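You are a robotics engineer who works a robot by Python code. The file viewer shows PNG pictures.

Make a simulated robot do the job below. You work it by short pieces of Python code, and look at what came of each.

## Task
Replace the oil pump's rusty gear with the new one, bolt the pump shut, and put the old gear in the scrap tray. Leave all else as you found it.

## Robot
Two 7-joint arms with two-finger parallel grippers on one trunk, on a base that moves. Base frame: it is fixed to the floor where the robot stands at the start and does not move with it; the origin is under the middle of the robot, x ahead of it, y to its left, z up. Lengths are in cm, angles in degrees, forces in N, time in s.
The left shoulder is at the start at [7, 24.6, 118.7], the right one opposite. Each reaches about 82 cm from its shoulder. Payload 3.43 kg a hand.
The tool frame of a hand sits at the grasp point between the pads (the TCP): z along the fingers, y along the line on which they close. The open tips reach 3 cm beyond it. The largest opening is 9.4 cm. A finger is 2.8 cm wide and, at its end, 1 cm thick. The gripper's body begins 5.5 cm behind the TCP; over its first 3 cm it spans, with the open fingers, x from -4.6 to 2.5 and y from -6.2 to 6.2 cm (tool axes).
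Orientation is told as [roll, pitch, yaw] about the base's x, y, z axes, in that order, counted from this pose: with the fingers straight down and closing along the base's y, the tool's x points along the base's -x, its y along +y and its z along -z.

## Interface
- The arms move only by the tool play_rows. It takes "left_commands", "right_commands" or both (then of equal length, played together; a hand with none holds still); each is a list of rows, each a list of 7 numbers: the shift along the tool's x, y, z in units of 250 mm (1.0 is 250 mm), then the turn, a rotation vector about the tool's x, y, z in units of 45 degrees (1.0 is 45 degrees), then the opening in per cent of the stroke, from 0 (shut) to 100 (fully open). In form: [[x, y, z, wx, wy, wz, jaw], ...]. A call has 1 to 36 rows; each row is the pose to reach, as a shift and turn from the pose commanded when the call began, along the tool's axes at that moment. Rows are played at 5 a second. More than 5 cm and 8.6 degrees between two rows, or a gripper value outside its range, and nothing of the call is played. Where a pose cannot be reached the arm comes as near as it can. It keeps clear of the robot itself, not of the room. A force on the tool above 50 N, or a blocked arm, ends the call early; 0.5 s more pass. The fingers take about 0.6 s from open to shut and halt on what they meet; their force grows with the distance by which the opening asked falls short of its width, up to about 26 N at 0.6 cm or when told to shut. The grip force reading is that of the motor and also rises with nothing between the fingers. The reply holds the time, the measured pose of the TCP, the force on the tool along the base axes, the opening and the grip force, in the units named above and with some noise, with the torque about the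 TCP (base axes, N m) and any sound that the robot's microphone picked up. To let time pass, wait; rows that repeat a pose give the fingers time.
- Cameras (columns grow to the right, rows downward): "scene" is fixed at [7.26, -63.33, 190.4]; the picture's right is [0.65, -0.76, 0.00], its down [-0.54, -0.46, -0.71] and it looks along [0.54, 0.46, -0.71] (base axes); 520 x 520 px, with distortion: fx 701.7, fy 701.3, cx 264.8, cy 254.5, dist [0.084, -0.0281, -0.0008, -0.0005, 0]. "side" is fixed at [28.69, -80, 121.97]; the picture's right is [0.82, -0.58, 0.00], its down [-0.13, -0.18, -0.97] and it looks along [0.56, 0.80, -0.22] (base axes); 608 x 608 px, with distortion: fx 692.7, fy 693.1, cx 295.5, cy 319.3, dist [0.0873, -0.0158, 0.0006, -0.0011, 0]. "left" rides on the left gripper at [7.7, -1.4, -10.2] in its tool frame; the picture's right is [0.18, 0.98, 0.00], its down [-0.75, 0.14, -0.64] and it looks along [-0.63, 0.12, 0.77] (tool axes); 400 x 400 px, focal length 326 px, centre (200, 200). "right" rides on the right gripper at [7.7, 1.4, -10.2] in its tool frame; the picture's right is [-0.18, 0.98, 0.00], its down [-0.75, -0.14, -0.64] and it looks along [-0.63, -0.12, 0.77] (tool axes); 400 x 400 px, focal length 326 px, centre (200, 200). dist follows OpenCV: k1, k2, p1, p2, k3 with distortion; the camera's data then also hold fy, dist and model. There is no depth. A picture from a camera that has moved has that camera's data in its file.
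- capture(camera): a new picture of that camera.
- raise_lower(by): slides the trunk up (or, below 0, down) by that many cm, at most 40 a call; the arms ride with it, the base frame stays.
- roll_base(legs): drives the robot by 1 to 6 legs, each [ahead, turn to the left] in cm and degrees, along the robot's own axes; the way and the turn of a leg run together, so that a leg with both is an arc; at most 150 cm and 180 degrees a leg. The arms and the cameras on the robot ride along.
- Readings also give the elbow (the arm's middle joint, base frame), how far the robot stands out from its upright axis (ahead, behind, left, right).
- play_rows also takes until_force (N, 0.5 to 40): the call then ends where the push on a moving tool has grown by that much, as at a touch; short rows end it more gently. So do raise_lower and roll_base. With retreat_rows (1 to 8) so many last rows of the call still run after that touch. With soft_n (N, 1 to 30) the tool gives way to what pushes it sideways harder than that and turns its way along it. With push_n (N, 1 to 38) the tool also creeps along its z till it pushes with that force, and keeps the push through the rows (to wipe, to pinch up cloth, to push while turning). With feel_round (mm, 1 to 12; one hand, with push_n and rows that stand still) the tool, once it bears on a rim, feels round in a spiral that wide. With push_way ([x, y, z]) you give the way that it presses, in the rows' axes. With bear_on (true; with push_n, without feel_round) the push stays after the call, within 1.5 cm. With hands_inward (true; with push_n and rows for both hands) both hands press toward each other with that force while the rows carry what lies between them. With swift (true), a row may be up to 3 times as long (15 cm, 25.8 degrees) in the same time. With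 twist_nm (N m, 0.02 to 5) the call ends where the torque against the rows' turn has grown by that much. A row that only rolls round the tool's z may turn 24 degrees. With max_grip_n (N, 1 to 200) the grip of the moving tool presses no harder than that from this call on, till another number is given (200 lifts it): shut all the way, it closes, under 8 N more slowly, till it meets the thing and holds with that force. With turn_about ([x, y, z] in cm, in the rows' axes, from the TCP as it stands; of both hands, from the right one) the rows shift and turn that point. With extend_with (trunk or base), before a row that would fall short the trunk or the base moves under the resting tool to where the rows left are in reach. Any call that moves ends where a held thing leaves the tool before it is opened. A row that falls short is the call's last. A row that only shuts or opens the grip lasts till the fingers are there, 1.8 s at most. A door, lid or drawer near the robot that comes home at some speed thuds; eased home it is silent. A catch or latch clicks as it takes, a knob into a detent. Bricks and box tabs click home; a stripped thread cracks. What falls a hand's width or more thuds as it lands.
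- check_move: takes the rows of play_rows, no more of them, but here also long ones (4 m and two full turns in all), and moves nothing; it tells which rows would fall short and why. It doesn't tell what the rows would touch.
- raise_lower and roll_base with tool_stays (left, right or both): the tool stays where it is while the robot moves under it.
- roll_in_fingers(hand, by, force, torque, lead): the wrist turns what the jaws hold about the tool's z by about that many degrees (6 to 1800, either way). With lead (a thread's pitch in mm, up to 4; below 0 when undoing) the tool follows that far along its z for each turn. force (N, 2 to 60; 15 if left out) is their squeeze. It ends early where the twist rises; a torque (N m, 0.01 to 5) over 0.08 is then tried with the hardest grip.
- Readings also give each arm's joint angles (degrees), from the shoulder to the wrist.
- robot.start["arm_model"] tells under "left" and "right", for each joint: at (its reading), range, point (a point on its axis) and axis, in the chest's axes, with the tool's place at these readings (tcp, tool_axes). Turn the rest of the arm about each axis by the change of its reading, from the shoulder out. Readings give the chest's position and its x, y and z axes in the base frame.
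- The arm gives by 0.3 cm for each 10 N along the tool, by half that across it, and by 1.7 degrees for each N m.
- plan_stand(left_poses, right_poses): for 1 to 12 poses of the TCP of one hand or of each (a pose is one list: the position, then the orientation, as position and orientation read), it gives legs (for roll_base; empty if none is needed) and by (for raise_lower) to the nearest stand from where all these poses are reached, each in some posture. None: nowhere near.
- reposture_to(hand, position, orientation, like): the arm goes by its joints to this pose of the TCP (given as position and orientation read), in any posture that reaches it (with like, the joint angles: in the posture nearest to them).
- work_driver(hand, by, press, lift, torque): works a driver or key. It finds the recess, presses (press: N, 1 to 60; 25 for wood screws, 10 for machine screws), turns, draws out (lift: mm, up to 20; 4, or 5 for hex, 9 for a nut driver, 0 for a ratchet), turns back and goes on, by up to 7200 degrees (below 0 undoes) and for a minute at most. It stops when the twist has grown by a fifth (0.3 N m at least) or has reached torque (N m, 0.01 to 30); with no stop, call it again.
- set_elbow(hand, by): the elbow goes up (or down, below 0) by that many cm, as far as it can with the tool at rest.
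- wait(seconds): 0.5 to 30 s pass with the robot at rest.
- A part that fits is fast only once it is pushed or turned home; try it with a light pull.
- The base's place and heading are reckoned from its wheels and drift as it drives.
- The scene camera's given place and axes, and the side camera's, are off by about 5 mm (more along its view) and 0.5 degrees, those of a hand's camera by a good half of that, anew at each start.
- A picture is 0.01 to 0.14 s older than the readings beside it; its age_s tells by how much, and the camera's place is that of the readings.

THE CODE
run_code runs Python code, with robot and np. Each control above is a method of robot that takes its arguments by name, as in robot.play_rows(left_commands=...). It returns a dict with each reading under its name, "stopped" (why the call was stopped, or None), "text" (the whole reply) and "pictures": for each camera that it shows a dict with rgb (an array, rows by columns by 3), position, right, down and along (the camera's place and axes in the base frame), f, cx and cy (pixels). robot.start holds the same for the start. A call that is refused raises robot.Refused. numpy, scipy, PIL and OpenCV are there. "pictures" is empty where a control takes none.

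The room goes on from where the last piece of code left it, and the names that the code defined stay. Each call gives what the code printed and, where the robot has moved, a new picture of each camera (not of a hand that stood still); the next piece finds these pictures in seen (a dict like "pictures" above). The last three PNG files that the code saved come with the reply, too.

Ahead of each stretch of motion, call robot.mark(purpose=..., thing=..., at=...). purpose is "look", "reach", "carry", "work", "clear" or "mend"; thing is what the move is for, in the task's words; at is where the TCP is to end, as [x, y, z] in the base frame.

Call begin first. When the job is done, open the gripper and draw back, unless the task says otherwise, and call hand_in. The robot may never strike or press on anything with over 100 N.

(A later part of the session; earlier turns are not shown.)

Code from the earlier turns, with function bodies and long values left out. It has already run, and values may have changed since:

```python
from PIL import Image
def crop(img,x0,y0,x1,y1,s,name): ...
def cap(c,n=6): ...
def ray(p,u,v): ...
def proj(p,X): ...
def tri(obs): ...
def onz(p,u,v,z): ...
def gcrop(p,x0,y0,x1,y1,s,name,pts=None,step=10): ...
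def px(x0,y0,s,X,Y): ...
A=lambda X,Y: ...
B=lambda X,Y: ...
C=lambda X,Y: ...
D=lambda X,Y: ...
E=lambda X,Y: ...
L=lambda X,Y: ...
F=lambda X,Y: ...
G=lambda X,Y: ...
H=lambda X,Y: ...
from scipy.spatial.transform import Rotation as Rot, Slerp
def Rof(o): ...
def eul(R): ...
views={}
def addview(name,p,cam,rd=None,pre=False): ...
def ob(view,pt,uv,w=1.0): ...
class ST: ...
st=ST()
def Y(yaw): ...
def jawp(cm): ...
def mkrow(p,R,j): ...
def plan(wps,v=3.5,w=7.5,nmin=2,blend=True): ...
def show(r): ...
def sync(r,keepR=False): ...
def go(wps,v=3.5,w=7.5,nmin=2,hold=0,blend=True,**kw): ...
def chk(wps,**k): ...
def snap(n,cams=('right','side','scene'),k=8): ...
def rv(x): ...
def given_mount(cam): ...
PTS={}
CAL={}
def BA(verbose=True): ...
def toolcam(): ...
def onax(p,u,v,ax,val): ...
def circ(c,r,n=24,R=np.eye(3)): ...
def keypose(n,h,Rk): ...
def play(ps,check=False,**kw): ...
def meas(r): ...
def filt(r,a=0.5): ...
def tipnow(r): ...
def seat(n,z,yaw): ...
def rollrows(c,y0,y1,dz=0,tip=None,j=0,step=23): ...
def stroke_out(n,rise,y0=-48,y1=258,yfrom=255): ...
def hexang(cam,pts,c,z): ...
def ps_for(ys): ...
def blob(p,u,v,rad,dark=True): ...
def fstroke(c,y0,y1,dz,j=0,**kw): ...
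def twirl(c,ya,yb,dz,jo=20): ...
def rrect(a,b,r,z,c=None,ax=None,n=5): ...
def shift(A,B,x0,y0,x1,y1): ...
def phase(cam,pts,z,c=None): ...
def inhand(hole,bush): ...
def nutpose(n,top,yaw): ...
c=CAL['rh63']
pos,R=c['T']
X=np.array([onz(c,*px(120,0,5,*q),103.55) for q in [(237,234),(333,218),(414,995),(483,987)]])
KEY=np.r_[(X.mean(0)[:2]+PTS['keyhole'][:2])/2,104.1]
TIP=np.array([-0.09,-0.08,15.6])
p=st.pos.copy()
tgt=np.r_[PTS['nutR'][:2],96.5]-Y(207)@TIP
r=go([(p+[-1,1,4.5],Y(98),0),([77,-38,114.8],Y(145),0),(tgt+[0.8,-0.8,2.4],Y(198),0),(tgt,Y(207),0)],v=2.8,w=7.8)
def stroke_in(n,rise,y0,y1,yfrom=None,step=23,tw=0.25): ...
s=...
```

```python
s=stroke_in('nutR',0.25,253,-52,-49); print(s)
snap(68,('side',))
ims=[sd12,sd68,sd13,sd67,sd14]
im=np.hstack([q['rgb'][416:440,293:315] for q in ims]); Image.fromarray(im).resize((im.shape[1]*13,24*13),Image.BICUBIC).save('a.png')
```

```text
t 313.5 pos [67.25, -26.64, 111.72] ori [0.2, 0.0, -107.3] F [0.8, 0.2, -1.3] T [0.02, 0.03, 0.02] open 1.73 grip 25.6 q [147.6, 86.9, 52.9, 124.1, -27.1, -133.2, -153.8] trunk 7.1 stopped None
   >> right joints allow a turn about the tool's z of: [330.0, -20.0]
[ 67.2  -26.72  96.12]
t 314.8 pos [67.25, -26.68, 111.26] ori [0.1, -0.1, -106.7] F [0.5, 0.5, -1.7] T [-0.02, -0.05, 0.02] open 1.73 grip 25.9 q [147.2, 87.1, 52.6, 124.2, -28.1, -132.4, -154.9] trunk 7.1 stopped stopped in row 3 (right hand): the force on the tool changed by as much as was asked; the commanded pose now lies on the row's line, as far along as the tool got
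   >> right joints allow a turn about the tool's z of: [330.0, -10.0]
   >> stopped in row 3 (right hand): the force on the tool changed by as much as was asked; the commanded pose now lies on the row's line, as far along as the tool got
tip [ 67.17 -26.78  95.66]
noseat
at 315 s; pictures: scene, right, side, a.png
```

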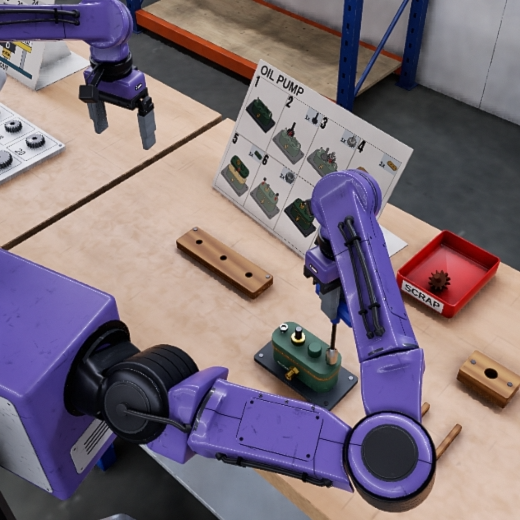

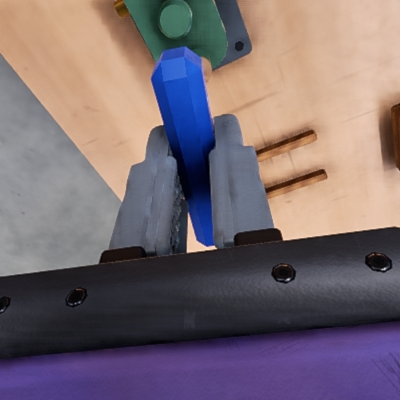

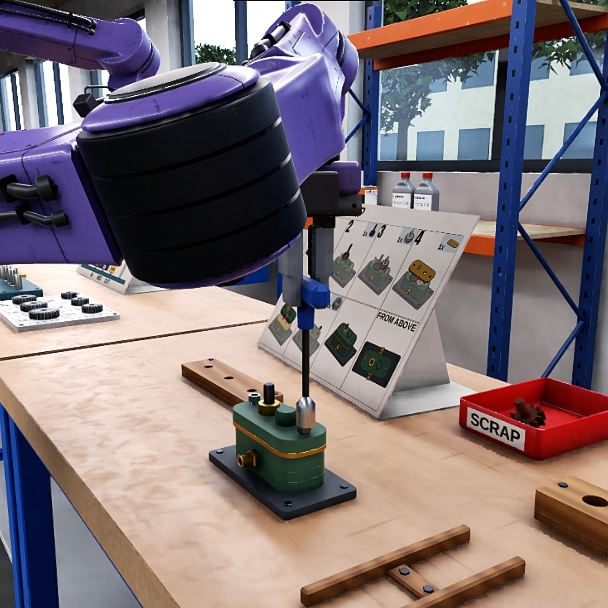

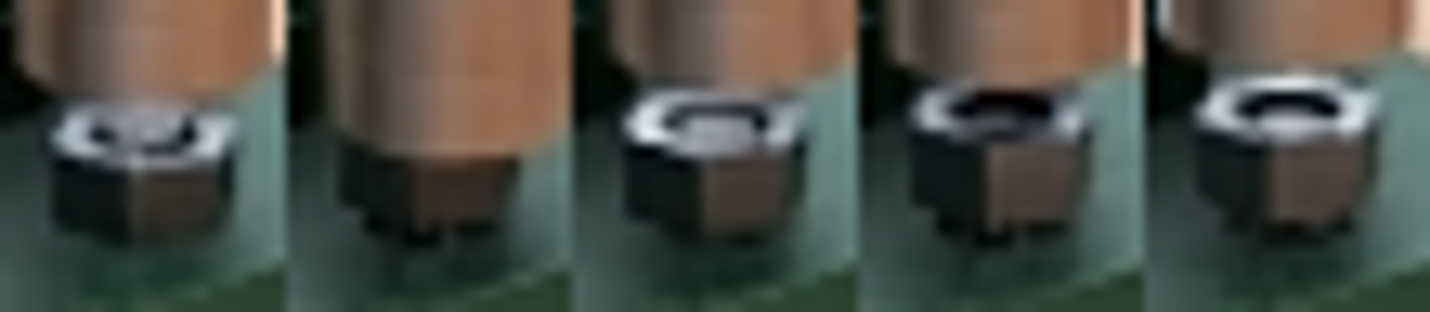

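```python
def sideoff(n):
    p=dict(CAL['sd']); g=cap('side',4)['rgb'].astype(float).max(2); zt=(st.pos+st.R@TIP)[2]; es=[]
    for z in np.arange(3.7,4.7,0.11):
        u,v=proj(p,np.r_[PTS[n][:2],zt+z])[0]; xs=np.arange(int(u)-6,int(u)+8); row=g[int(round(v)),xs]
        w=np.clip((130-row)/80,0,1); es.append((w*xs).sum()/w.sum()-u)
    return np.median(es)*((PTS[n]-p['position'])@p['along'])/p['f']
def recentre(n):
    e=sideoff(n); d=CAL['sd']['right']*[1,1,0]; bel=(st.pos+st.R@TIP-PTS[n])@d
    print('side off',round(e,2),'believed',round(bel,2))
    if abs(e)<0.35: st.pos=st.pos+0.8*(e-bel)*d
_seat=seat
def seat(n,z,yaw):
    recentre(n); return _seat(n,z,yaw)
recentre('nutR')
c=np.r_[PTS['nutR'][:2],95.75]
r=go([(c-Y(253)@TIP,Y(253),0),(c-[0,0,0.5]-Y(253)@TIP,Y(253),0)],v=0.25,until_force=4,blend=False); print(tipnow(r))
if not r['stopped'] and r['right_ft_force'][2]<2.5:
    ps=rollrows(c-[0,0,0.5],253,-52,-0.105); ps+=[(ps[-1][0]+[0,0,0.5],Y(-49),0),(ps[-1][0]+[0,0,1.1],Y(-49),0)]
    r=play(ps,twist_nm=0.25)
    if not r['stopped']: s=stroke_in('nutR',0.16,253,-52,-49); print(s)
snap(69,('side',))
ims=[sd8,sd12,sd69,sd13]
im=np.hstack([q['rgb'][416:440,293:315] for q in ims]); Image.fromarray(im).resize((im.shape[1]*13,24*13),Image.BICUBIC).save('a.png')
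```

```text
side off 0.15 believed 0.08
t 316.2 pos [67.3, -26.49, 111.26] ori [0.1, 0.1, -107.2] F [-0.3, 0.5, -0.2] T [0.0, -0.02, -0.05] open 1.73 grip 25.9 q [147.2, 87.1, 52.6, 124.3, -28.3, -132.0, -154.5] trunk 7.1 stopped stopped in row 4 (right hand): the force on the tool changed by as much as was asked; the commanded pose now lies on the row's line, as far along as the tool got
   >> right joints allow a turn about the tool's z of: [330.0, -10.0]
   >> stopped in row 4 (right hand): the force on the tool changed by as much as was asked; the commanded pose now lies on the row's line, as far along as the tool got
[ 67.23 -26.53  95.66]
at 316 s; pictures: scene, side, a.png
```

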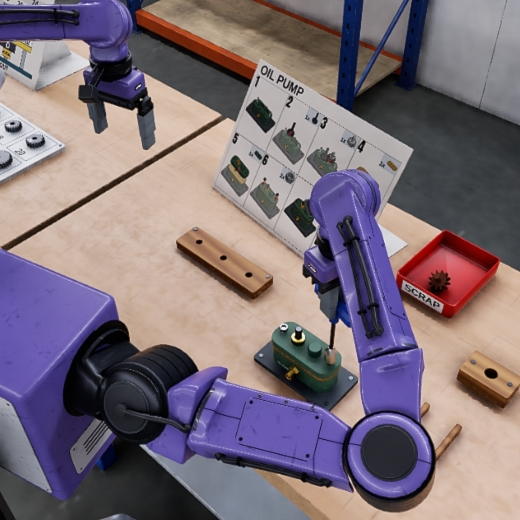

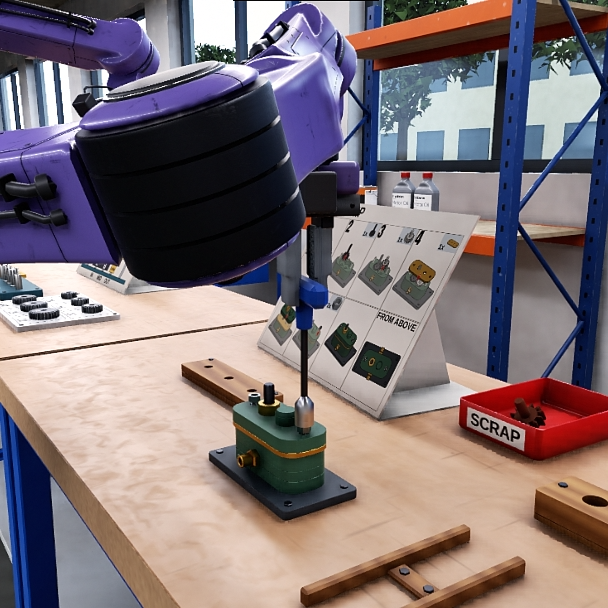

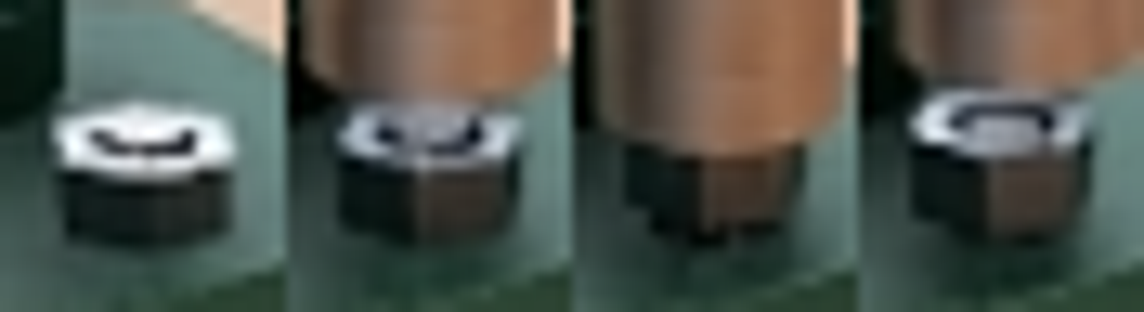

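```python
snap(69,('right','scene'))
a=blob(rh69,239,47.5,5); print(a); ob('rh69','scr_fr',a)
ob('rh68' if 'rh68' in views else 'rh10','scr_fr',blob(rh10,240,51,5))
BA(False); PTS['nutR'][:2]=[67.16,-26.635]
for n in ('rh69','rh10'):
    pos,R=CAL[n]['T']; print(n,pos+R@TIP,eul(R))
print(sideoff('nutR'))
pos,R=CAL['rh69']['T']; tip=pos+R@TIP
W=np.r_[circ(tip,0.96),circ(tip+[0,0,2.1],0.96)]
gcrop(CAL['rh69'],175,30,250,95,14,'a.png',W); gcrop(CAL['sc69'],315,335,345,375,20,'b.png',W); gcrop(CAL['sd69'],280,390,330,440,14,'c.png',W)
```

```text
(np.float64(240.4985525539534), np.float64(47.20478274589433))
rh69 [ 67.17032017 -26.50350594  95.69960037] [ 8.86040508e-02  6.72091012e-02 -1.07291057e+02]
rh10 [ 67.07142014 -26.68973196  94.8646967 ] [   0.35709999    0.13133828 -104.97799831]
0.021027685650369523
at 316 s; pictures: a.png, b.png, c.png
```

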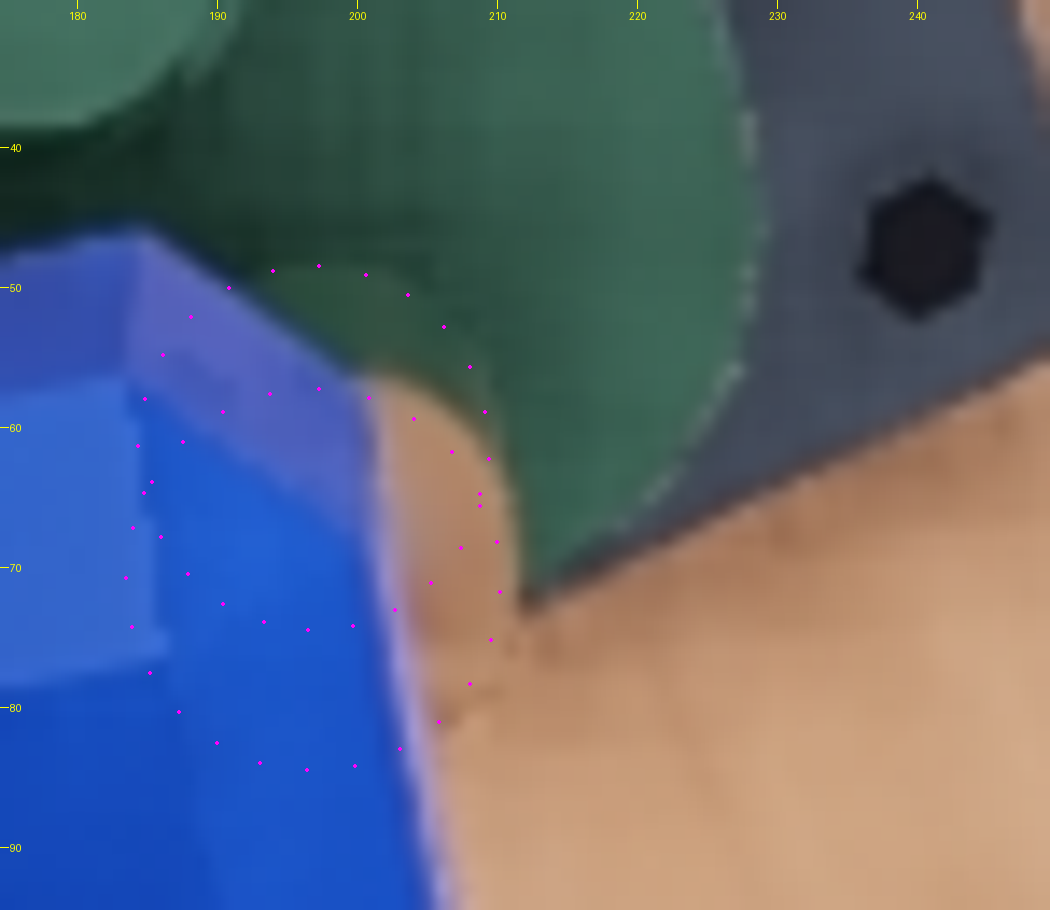

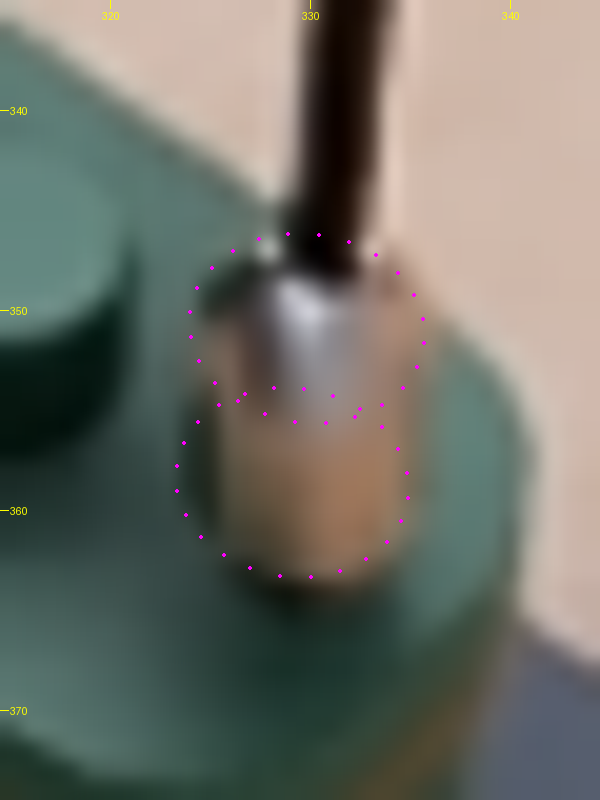

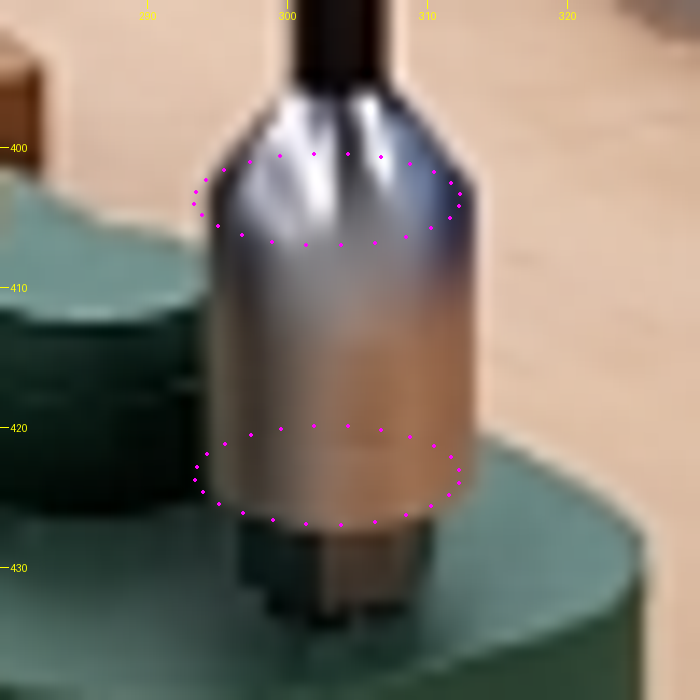

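```python
TIP=np.array([-0.08,-0.01,15.6])
st.pos=pos+[0.02,0,0]; st.R=R.copy()
c=np.r_[PTS['nutR'][:2],95.78]
r=go([(c-Y(253)@TIP,Y(253),0),(c-[0,0,0.53]-Y(253)@TIP,Y(253),0)],v=0.25,until_force=4,blend=False); print(tipnow(r))
if not r['stopped'] and r['right_ft_force'][2]<2.5:
    ps=rollrows(c-[0,0,0.53],253,-52,-0.105); ps+=[(ps[-1][0]+[0,0,0.5],Y(-49),0),(ps[-1][0]+[0,0,1.1],Y(-49),0)]
    r=play(ps,twist_nm=0.25)
    if not r['stopped']: s=stroke_in('nutR',0.16,253,-52,-49); print(s)
snap(70,('side',))
ims=[sd8,sd12,sd70,sd13]
im=np.hstack([q['rgb'][416:440,293:315] for q in ims]); Image.fromarray(im).resize((im.shape[1]*13,24*13),Image.BICUBIC).save('a.png')
```

```text
t 317.4 pos [67.26, -26.5, 110.8] ori [0.0, -0.2, -106.9] F [0.6, -0.2, -0.4] T [-0.06, -0.06, 0.0] open 1.73 grip 26.1 q [146.8, 87.3, 52.2, 124.6, -29.0, -131.7, -155.0] trunk 7.1 stopped None
   >> right joints allow a turn about the tool's z of: [330.0, -10.0]
[ 67.21 -26.63  95.2 ]
t 321.4 pos [67.05, -26.55, 111.89] ori [-0.2, 0.2, -49.1] F [1.3, 0.2, -1.1] T [-0.01, -0.02, 0.0] open 1.73 grip 26.0 q [154.9, 86.4, 45.5, 124.1, -26.4, -132.8, 147.9] trunk 7.1 stopped None
   >> right joints allow a turn about the tool's z of: [20.0, -320.0]
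t 325.0 pos [67.18, -26.46, 111.67] ori [0.0, 0.0, -107.0] F [0.6, 0.2, -1.2] T [0.0, 0.02, -0.02] open 1.73 grip 26.2 q [145.4, 86.8, 54.9, 124.1, -27.1, -133.0, -153.9] trunk 7.1 stopped None
   >> right joints allow a turn about the tool's z of: [330.0, -20.0]
[ 67.15 -26.53  96.07]
side off -0.05 believed -0.02
t 326.0 pos [67.2, -26.59, 110.71] ori [0.0, 0.0, -107.0] F [0.4, -0.4, -0.6] T [0.04, 0.01, -0.01] open 1.73 grip 25.7 q [144.6, 87.7, 54.3, 124.7, -29.2, -131.7, -155.0] trunk 7.1 stopped None
   >> right joints allow a turn about the tool's z of: [330.0, -10.0]
tip [ 67.17 -26.66  95.11]
t 329.8 pos [67.18, -26.48, 111.64] ori [-0.3, 0.3, -48.9] F [-0.1, 0.4, -1.2] T [0.0, 0.02, 0.0] open 1.73 grip 25.9 q [158.1, 86.2, 41.8, 124.0, -27.0, -132.0, 146.9] trunk 7.1 stopped None
   >> right joints allow a turn about the tool's z of: [20.0, -320.0]
[ 67.11 -26.54  96.04]
ok
at 330 s; pictures: scene, right, side, a.png
```

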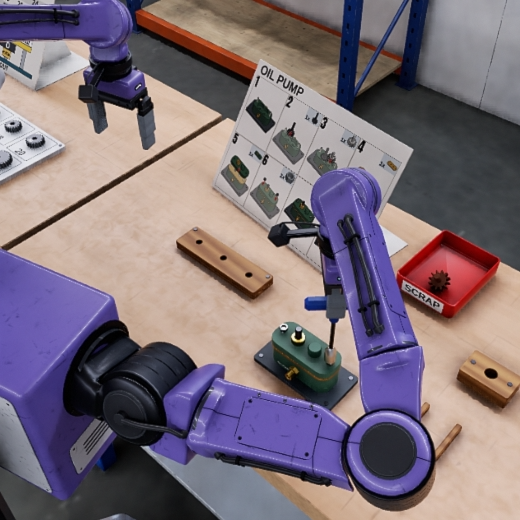

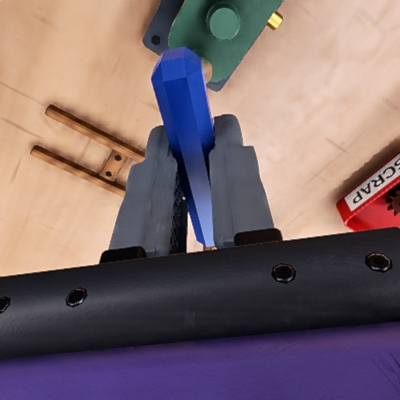

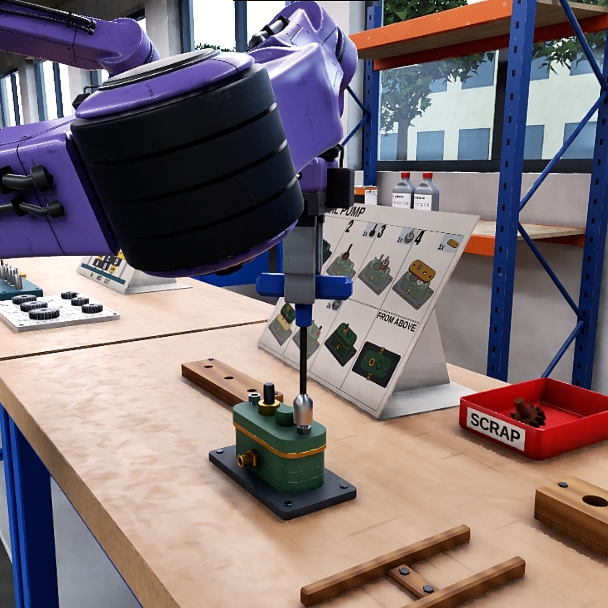

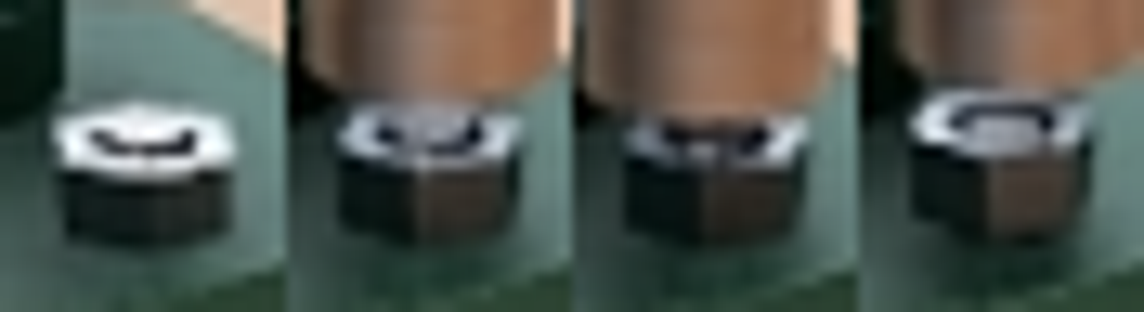

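```python
filt(st.r,0.3)
top=95.51
r=play(rollrows(np.r_[PTS['nutR'][:2],top+0.55],-49,193,-0.1)); print(tipnow(r)); filt(r,0.3)
if seat('nutR',95.0,193):
    c=np.r_[PTS['nutR'][:2],95.0]
    ys=np.r_[186,174,159,144,129,116,np.arange(106,-5,-5)]
    r=play([(c+[0,0,0.125*(y-193)/360]-Y(y)@TIP,Y(y),0) for y in ys],twist_nm=0.15)
    snap(71,('side','right')); gcrop(sd71,280,390,330,440,14,'a.png'); gcrop(rh71,130,0,290,260,4,'b.png')
```

```text
t 332.8 pos [67.22, -26.74, 111.49] ori [0.1, -0.2, -167.1] F [0.4, 0.1, -1.0] T [0.04, -0.02, -0.02] open 1.73 grip 25.4 q [150.7, 87.1, 49.5, 124.0, -27.2, -133.1, -94.3] trunk 7.1 stopped None
   >> right joints allow a turn about the tool's z of: [270.0, -80.0]
[ 67.09 -26.79  95.89]
side off 0.08 believed 0.01
t 334.1 pos [67.17, -26.6, 111.07] ori [0.1, -0.2, -167.2] F [0.1, 0.5, -1.1] T [0.02, 0.0, 0.01] open 1.73 grip 26.1 q [150.3, 87.3, 49.2, 124.4, -28.2, -132.3, -94.6] trunk 7.1 stopped stopped in row 3 (right hand): the force on the tool changed by as much as was asked; the commanded pose now lies on the row's line, as far along as the tool got
   >> right joints allow a turn about the tool's z of: [270.0, -70.0]
   >> stopped in row 3 (right hand): the force on the tool changed by as much as was asked; the commanded pose now lies on the row's line, as far along as the tool got
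tip [ 67.04 -26.65  95.47]
at 334 s; pictures: scene, right, side
```

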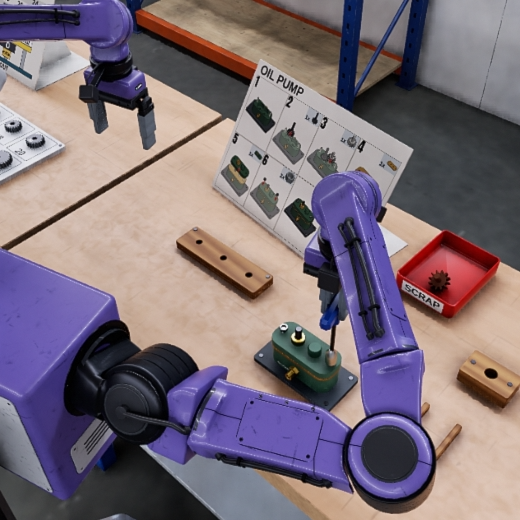

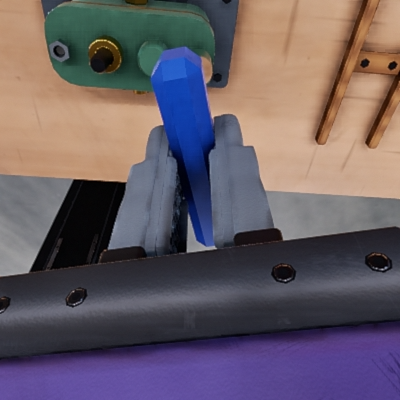

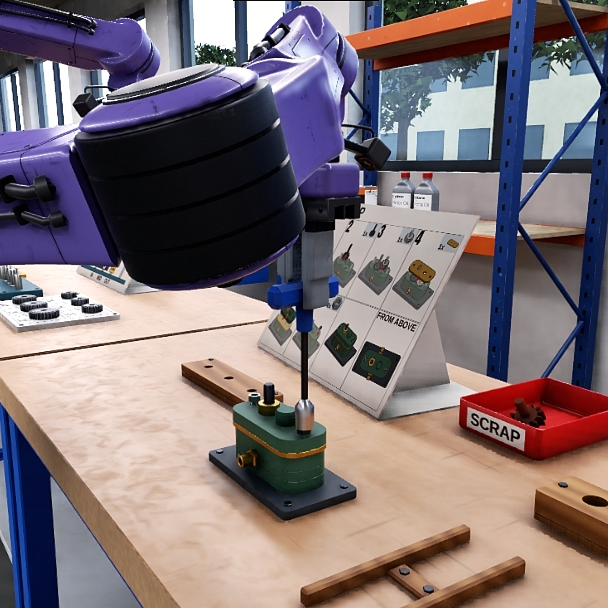

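```python
TC=toolcam(); GM=given_mount('right')
def handpose(verbose=True):
    p=cap('right',5); pos,R=meas(st.r); t,M=GM
    Rc=Rot.from_matrix(np.stack([p['right'],p['down'],p['along']],1)@M.T)
    pos=(pos+p['position']-Rc.as_matrix()@t)/2; R=Rot.concatenate([Rc,Rot.from_matrix(R)]).mean().as_matrix()
    c=dict(p); c['position']=pos+R@TC['position']
    for k in('right','down','along'): c[k]=R@TC[k]
    ds=[]; im=p['rgb'].astype(float); yy,xx=np.mgrid[:400,:400]
    for k in('scr_fr','scr_nr','scr_nl','scr_fl'):
        u,v=proj(c,PTS[k])[0]; rad=0.42*326/((PTS[k]-c['position'])@c['along'])
        if not(8<u<392 and 7<v<235): continue
        try:
            with np.errstate(all='ignore'): a,b=blob(p,u,v,rad)
        except Exception: continue
        if not np.hypot(a-u,b-v)<3.5: continue
        d=np.hypot(xx-a,yy-b); ring=im[(d>rad*1.3)&(d<rad*1.6)]; core=im[d<rad*0.6]; m=np.median(ring,0)
        good=(np.abs(ring-m).max(1)<25).mean(); con=abs(core.mean()-m.mean())
        if m[2]>m[1]>m[0]-3 and m[2]-m[0]<50 and good>0.75 and con>15 and core.mean(1).std()<con/3:
            ds.append(PTS[k]-onz(c,a,b,PTS[k][2]))
            if verbose: print('  ',k,ds[-1].round(2))
    if ds: pos=pos+np.mean(ds,0)*[1,1,0]
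    return pos,R,len(ds)
def recentre(n):
    pos,R,k=handpose(); e=sideoff(n); d=CAL['sd']['right']*[1,1,0]
    if k: st.pos=np.r_[pos[:2],(pos[2]+st.pos[2])/2]; st.R=R
    off=st.pos+st.R@TIP-PTS[n]; bel=off@d
    print('off',off.round(2),'side off',round(e,2),'believed',round(bel,2))
    if abs(e)<0.35: st.pos=st.pos+(0.5 if k else 0.8)*(e-bel)*d
recentre('nutR')
gcrop(cap('side'),280,390,330,440,14,'a.png')
```

```text
off [-0.12 -0.01  0.01] side off 0.06 believed -0.09
at 334 s; pictures: a.png
```

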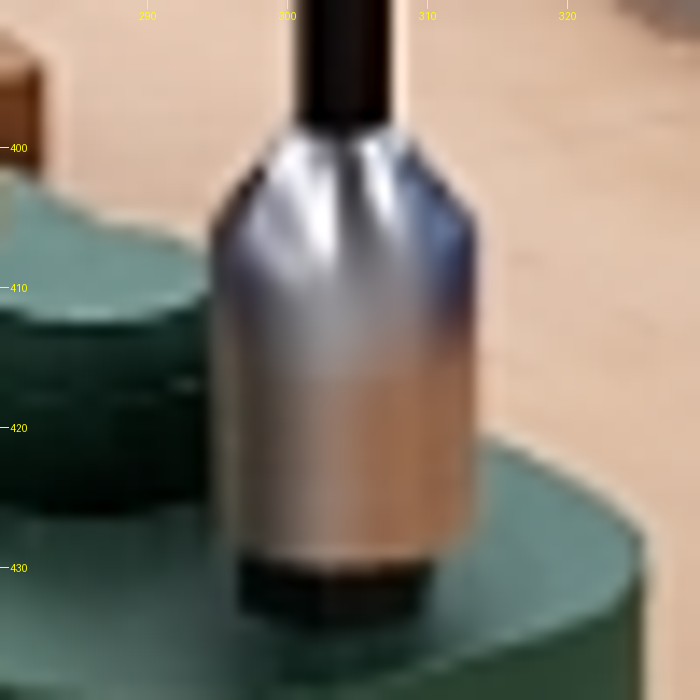

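```python
snap(71,('right','side')); pos,R,k=handpose()
c=dict(rh71); c['position']=pos+R@TC['position']
for k in('right','down','along'): c[k]=R@TC[k]
c71=c; print(pos+R@TIP)
W=np.vstack([circ(PTS[k],0.42,12) for k in('scr_fr','scr_nr','scr_nl','scr_fl')]+[circ(PTS['nutLup'],0.4,12),circ(pos+R@TIP,0.96),circ(pos+R@TIP+[0,0,2.1],0.96)])
gcrop(c,40,0,245,110,6,'a.png',W)
```

```text
[ 66.99608497 -26.78497206  95.52115263]
at 334 s; pictures: a.png
```

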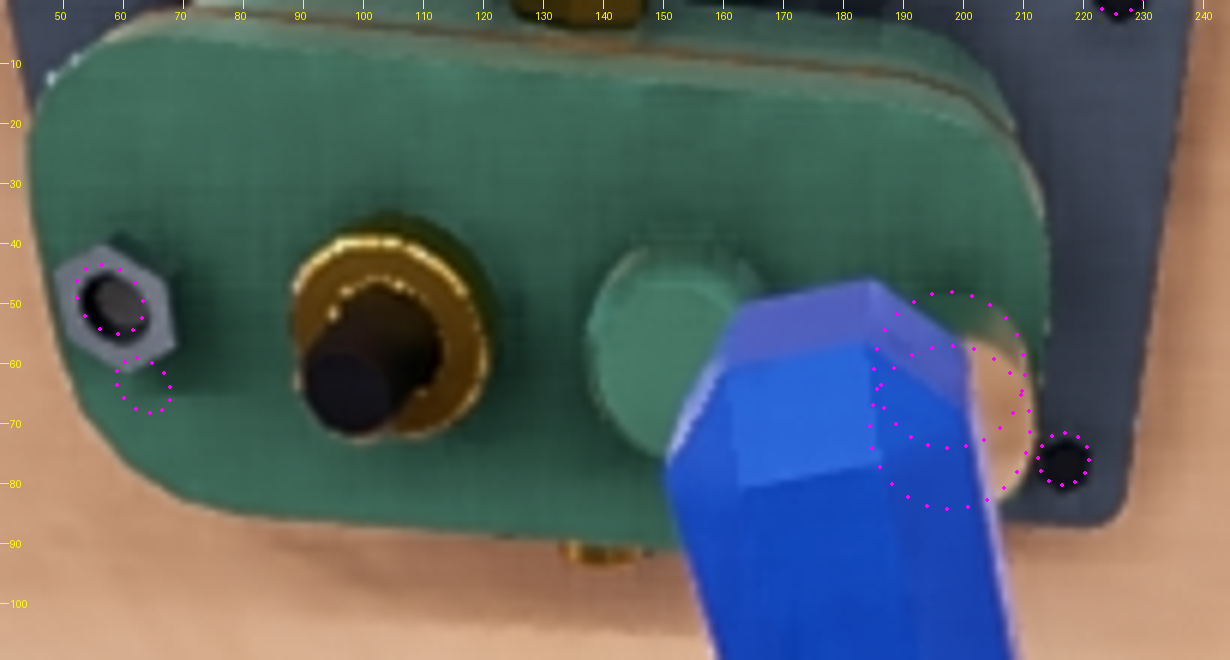

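```python
st.pos=pos+[0.1,0.0,0]; st.R=R.copy()
c=np.r_[PTS['nutR'][:2],95.58]
r=go([(c-Y(193)@TIP,Y(193),0),(c-[0,0,0.56]-Y(193)@TIP,Y(193),0)],v=0.25,until_force=4,blend=False); print(tipnow(r))
if not r['stopped'] and r['right_ft_force'][2]<2.5:
    c=np.r_[PTS['nutR'][:2],95.02]
    ys=np.r_[186,174,159,144,129,116,np.arange(106,-5,-5)]
    r=play([(c+[0,0,0.125*(y-193)/360]-Y(y)@TIP,Y(y),0) for y in ys],twist_nm=0.15)
    snap(72,('side','right')); gcrop(sd72,280,390,330,440,14,'a.png'); gcrop(rh72,130,0,290,260,4,'b.png')
```

```text
t 335.1 pos [67.23, -26.42, 110.57] ori [0.2, 0.1, -166.8] F [-0.2, -1.3, 0.6] T [-0.17, 0.13, -0.02] open 1.73 grip 26.0 q [149.8, 87.4, 48.9, 124.9, -29.9, -130.9, -95.9] trunk 7.1 stopped None
   >> right joints allow a turn about the tool's z of: [270.0, -70.0]
[ 67.19 -26.48  94.97]
t 338.7 pos [67.14, -26.69, 110.47] ori [-0.3, 0.2, 72.4] F [0.2, -0.4, -1.7] T [-0.12, -0.04, 0.02] open 1.73 grip 26.3 q [154.2, 87.9, 44.5, 125.3, -30.0, -131.2, 25.3] trunk 7.1 stopped stopped in row 16 (right hand): the torque grew by the amount asked; the commanded pose is now the measured one
   >> right joints allow a turn about the tool's z of: [140.0, -190.0]
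   >> stopped in row 16 (right hand): the torque grew by the amount asked; the commanded pose is now the measured one
at 339 s; pictures: scene, right, side, a.png, b.png
```

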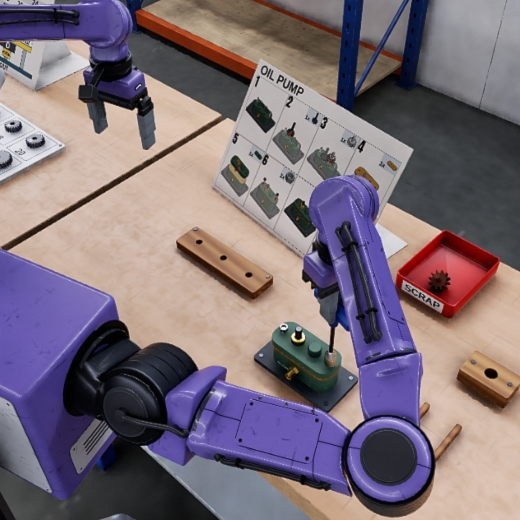

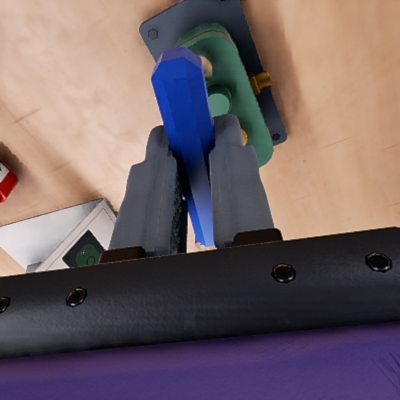

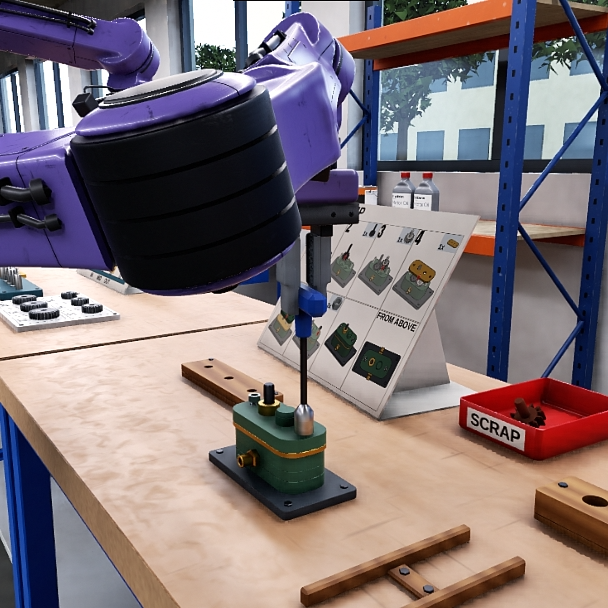

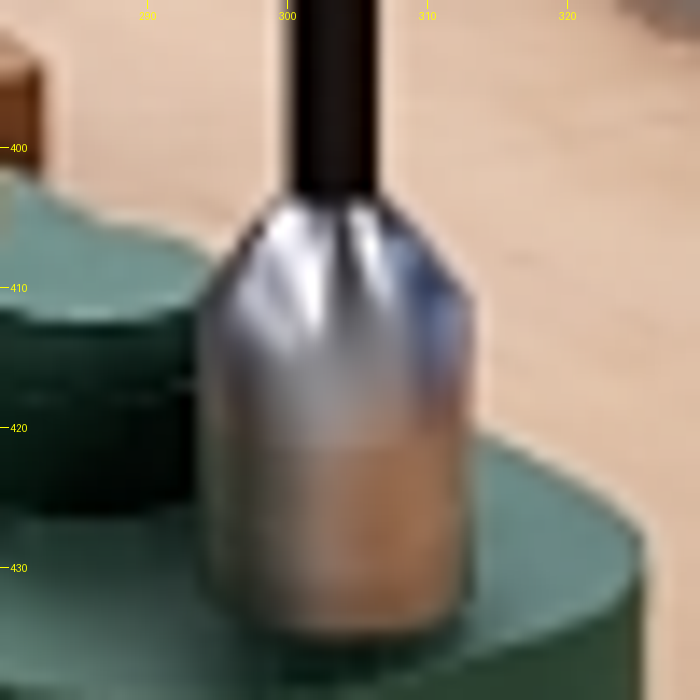

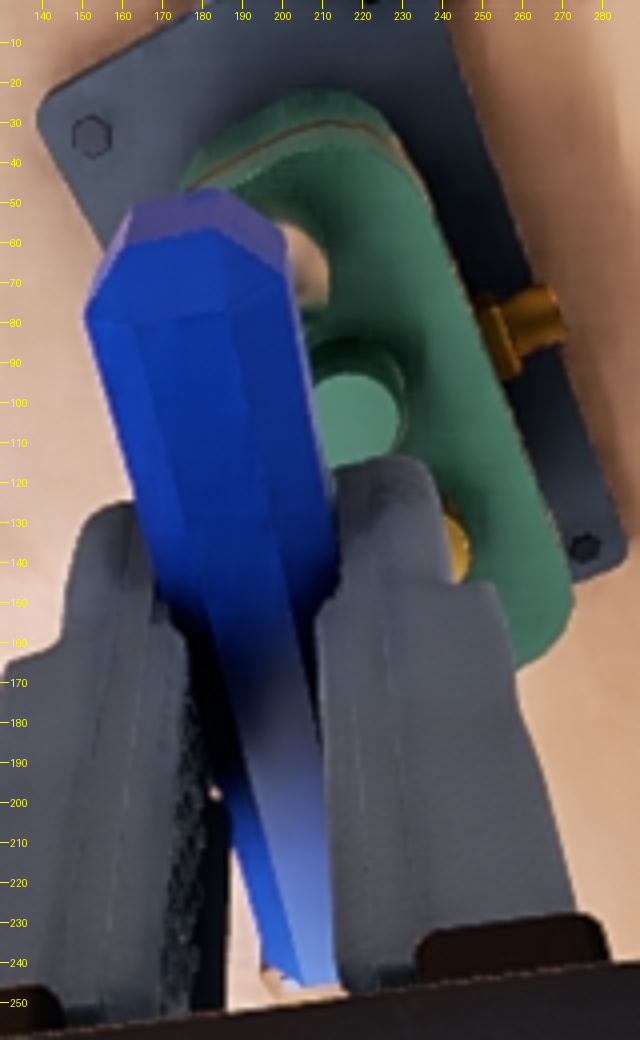

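```python
yR=72.4+4.6
a=PTS['nutR'];b=PTS['nutL']; print(b)
robot.mark(purpose='carry',thing='nut driver to the left cover nut',at=list(PTS['nutL']+[0,0,16.6]))
path=[(0,95.3),(0,96.1),(0,97.4),(0.08,98.8),(0.25,99.7),(0.45,100),(0.65,100),(0.85,99.8),(0.98,99.2),(1,98.2),(1,97.3),(1,96.7),(1,96.45)]
ys=np.r_[75,77,85+8*np.arange(11)]
r=play(ps_for(ys)+rollrows(np.r_[b[:2],96.45],ys[-1],207)); print(tipnow(r)); filt(r,0.4)
robot.mark(purpose='work',thing='left cover nut',at=list(PTS['nutL']+[0,0,15.1]))
s=stroke_in('nutL',0.45,207,-58); print(s)
snap(73,('side',)); gcrop(sd73,235,375,320,440,12,'a.png')
if s=='ok':
    s=stroke_in('nutL',0.36,247,-58,-55); print(s)
    snap(74,('side',)); gcrop(sd74,235,375,320,440,12,'b.png')
```

```text
[ 67.58931679 -16.45553432  95.45291776]
t 342.7 pos [67.75, -16.51, 112.12] ori [0.0, 0.0, -153.2] F [0.3, -0.6, -0.8] T [0.02, -0.02, 0.01] open 1.73 grip 25.8 q [128.3, 68.9, 70.4, 122.6, -29.5, -119.4, -101.8] trunk 7.1 stopped None
   >> right joints allow a turn about the tool's z of: [300.0, -80.0]
[ 67.67 -16.54  96.52]
   scr_fr [-0.01  0.01 -0.  ]
off [-0.02 -0.06  1.04] side off 0.05 believed 0.02
t 343.8 pos [67.66, -16.36, 110.88] ori [0.2, 0.0, -152.9] F [0.7, -0.9, -0.9] T [-0.13, -0.03, -0.01] open 1.73 grip 26.2 q [127.0, 69.2, 70.0, 123.5, -31.9, -117.7, -102.8] trunk 7.1 stopped None
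   >> right joints allow a turn about the tool's z of: [300.0, -80.0]
tip [ 67.61 -16.44  95.28]
t 347.1 pos [67.56, -16.27, 112.12] ori [0.1, 0.6, -55.1] F [0.4, 0.2, -0.8] T [-0.05, 0.0, 0.02] open 1.73 grip 25.6 q [160.1, 57.8, 34.2, 122.7, -28.3, -98.7, 142.8] trunk 7.1 stopped None
   >> right joints allow a turn about the tool's z of: [40.0, -360.0]
[ 67.53 -16.19  96.52]
ok
t 350.7 pos [67.84, -16.31, 111.88] ori [0.0, 0.0, -113.1] F [-0.8, -0.3, -1.3] T [0.0, 0.01, -0.01] open 1.73 grip 25.9 q [113.0, 70.0, 86.6, 122.7, -29.0, -126.0, -136.5] trunk 7.1 stopped None
   >> right joints allow a turn about the tool's z of: [340.0, -40.0]
[ 67.8  -16.38  96.28]
   scr_fr [-0.11  0.   -0.  ]
   scr_nl [-0.08  0.05  0.  ]
off [0.07 0.   0.82] side off 0.1 believed 0.05
t 351.9 pos [67.7, -16.38, 111.37] ori [-0.2, 0.0, -112.7] F [-0.3, -0.6, -2.0] T [-0.02, 0.01, 0.01] open 1.73 grip 25.9 q [112.6, 70.1, 86.4, 123.1, -29.7, -125.2, -137.2] trunk 7.1 stopped stopped in row 3 (right hand): the force on the tool changed by as much as was asked; the commanded pose now lies on the row's line, as far along as the tool got
   >> right joints allow a turn about the tool's z of: [340.0, -40.0]
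   >> stopped in row 3 (right hand): the force on the tool changed by as much as was asked; the commanded pose now lies on the row's line, as far along as the tool got
tip [ 67.61 -16.43  95.77]
noseat
at 352 s; pictures: scene, right, side, a.png, b.png
```

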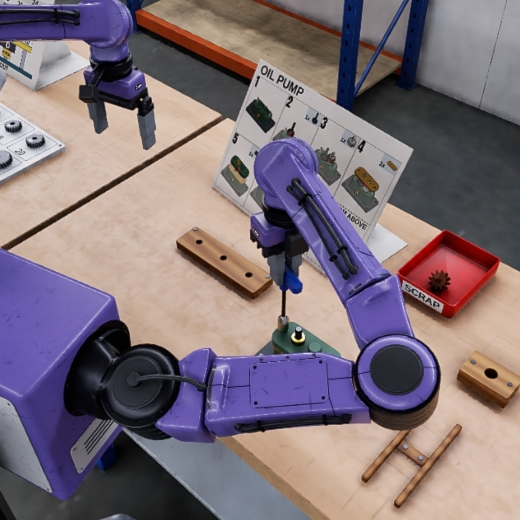

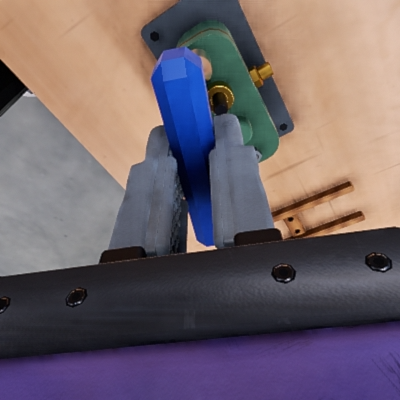

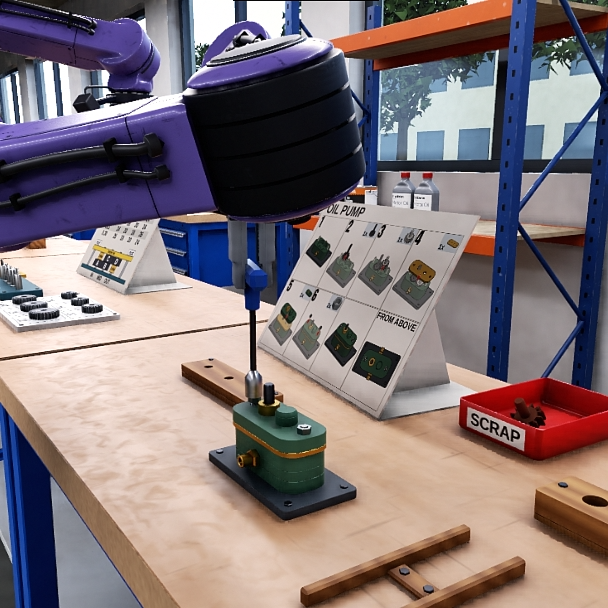

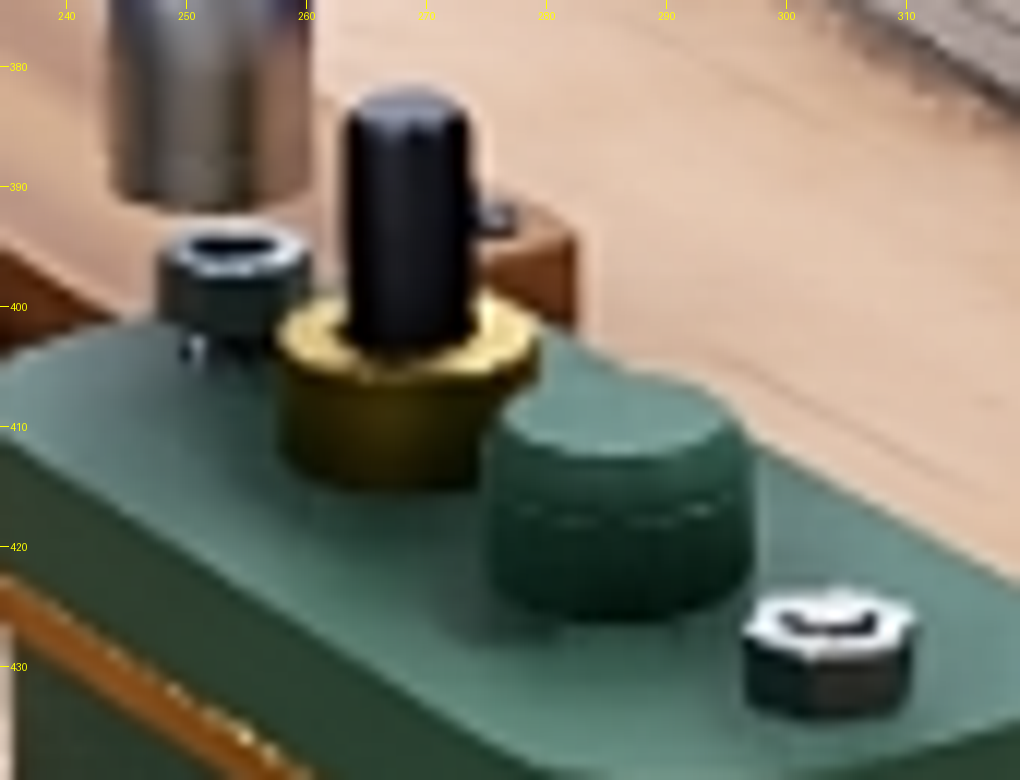

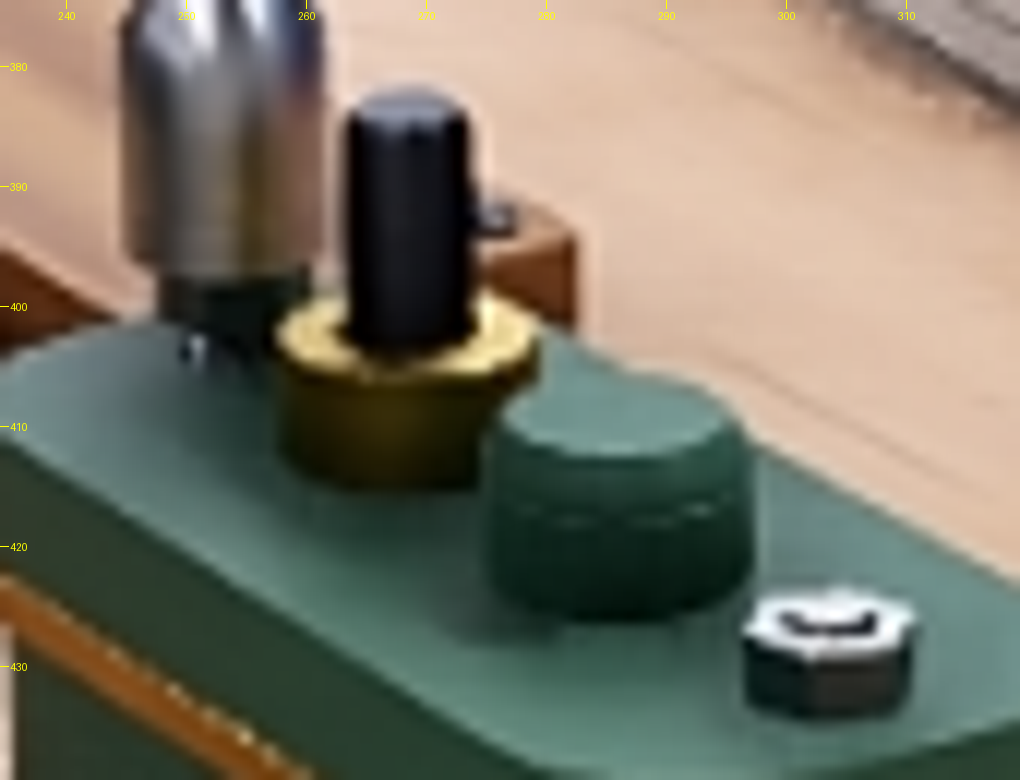

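```python
def reseat(n,z,yaw):
    recentre(n); zt=(st.pos+st.R@TIP)[2]+0.08
    r=go([(np.r_[PTS[n][:2],zt]-Y(yaw)@TIP,Y(yaw),0),(np.r_[PTS[n][:2],z]-Y(yaw)@TIP,Y(yaw),0)],v=0.25,until_force=5,blend=False); print(tipnow(r))
    return (not r['stopped']) and r['right_ft_force'][2]<2.5
def seat(n,z,yaw):
    recentre(n); ok=_seat(n,z,yaw)
    for i in range(2):
        if not ok: ok=reseat(n,z,yaw)
    return ok
s='noseat'
if reseat('nutL',95.34,247):
    ps=rollrows(np.r_[PTS['nutL'][:2],95.34],247,-58,-0.105); ps+=[(ps[-1][0]+[0,0,0.5],Y(-55),0),(ps[-1][0]+[0,0,1.1],Y(-55),0)]
    r=play(ps,twist_nm=0.25); s='stop' if r['stopped'] else 'ok'
    if s=='ok': s=stroke_in('nutL',0.255,247,-58,-55)
print(s)
snap(75,('side',))
ims=[sd8,sd20,sd75,sd21]
im=np.hstack([q['rgb'][388:412,243:265] for q in ims]); Image.fromarray(im).resize((im.shape[1]*13,24*13),Image.BICUBIC).save('a.png')
```

```text
scr_fr [ 0.07 -0.03 -0.  ]
   scr_nl [0.06 0.05 0.  ]
off [-0.04  0.06  0.32] side off -0.09 believed -0.07
t 353.4 pos [67.67, -16.36, 111.36] ori [0.2, 0.0, -113.2] F [0.2, 0.6, 0.9] T [0.0, -0.03, 0.02] open 1.73 grip 25.9 q [112.7, 70.1, 86.2, 123.2, -30.0, -125.0, -136.8] trunk 7.1 stopped stopped in row 4 (right hand): the force on the tool changed by as much as was asked; the commanded pose now lies on the row's line, as far along as the tool got
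   >> right joints allow a turn about the tool's z of: [340.0, -40.0]
   >> stopped in row 4 (right hand): the force on the tool changed by as much as was asked; the commanded pose now lies on the row's line, as far along as the tool got
[ 67.68 -16.45  95.76]
noseat
at 353 s; pictures: scene, side, a.png
```

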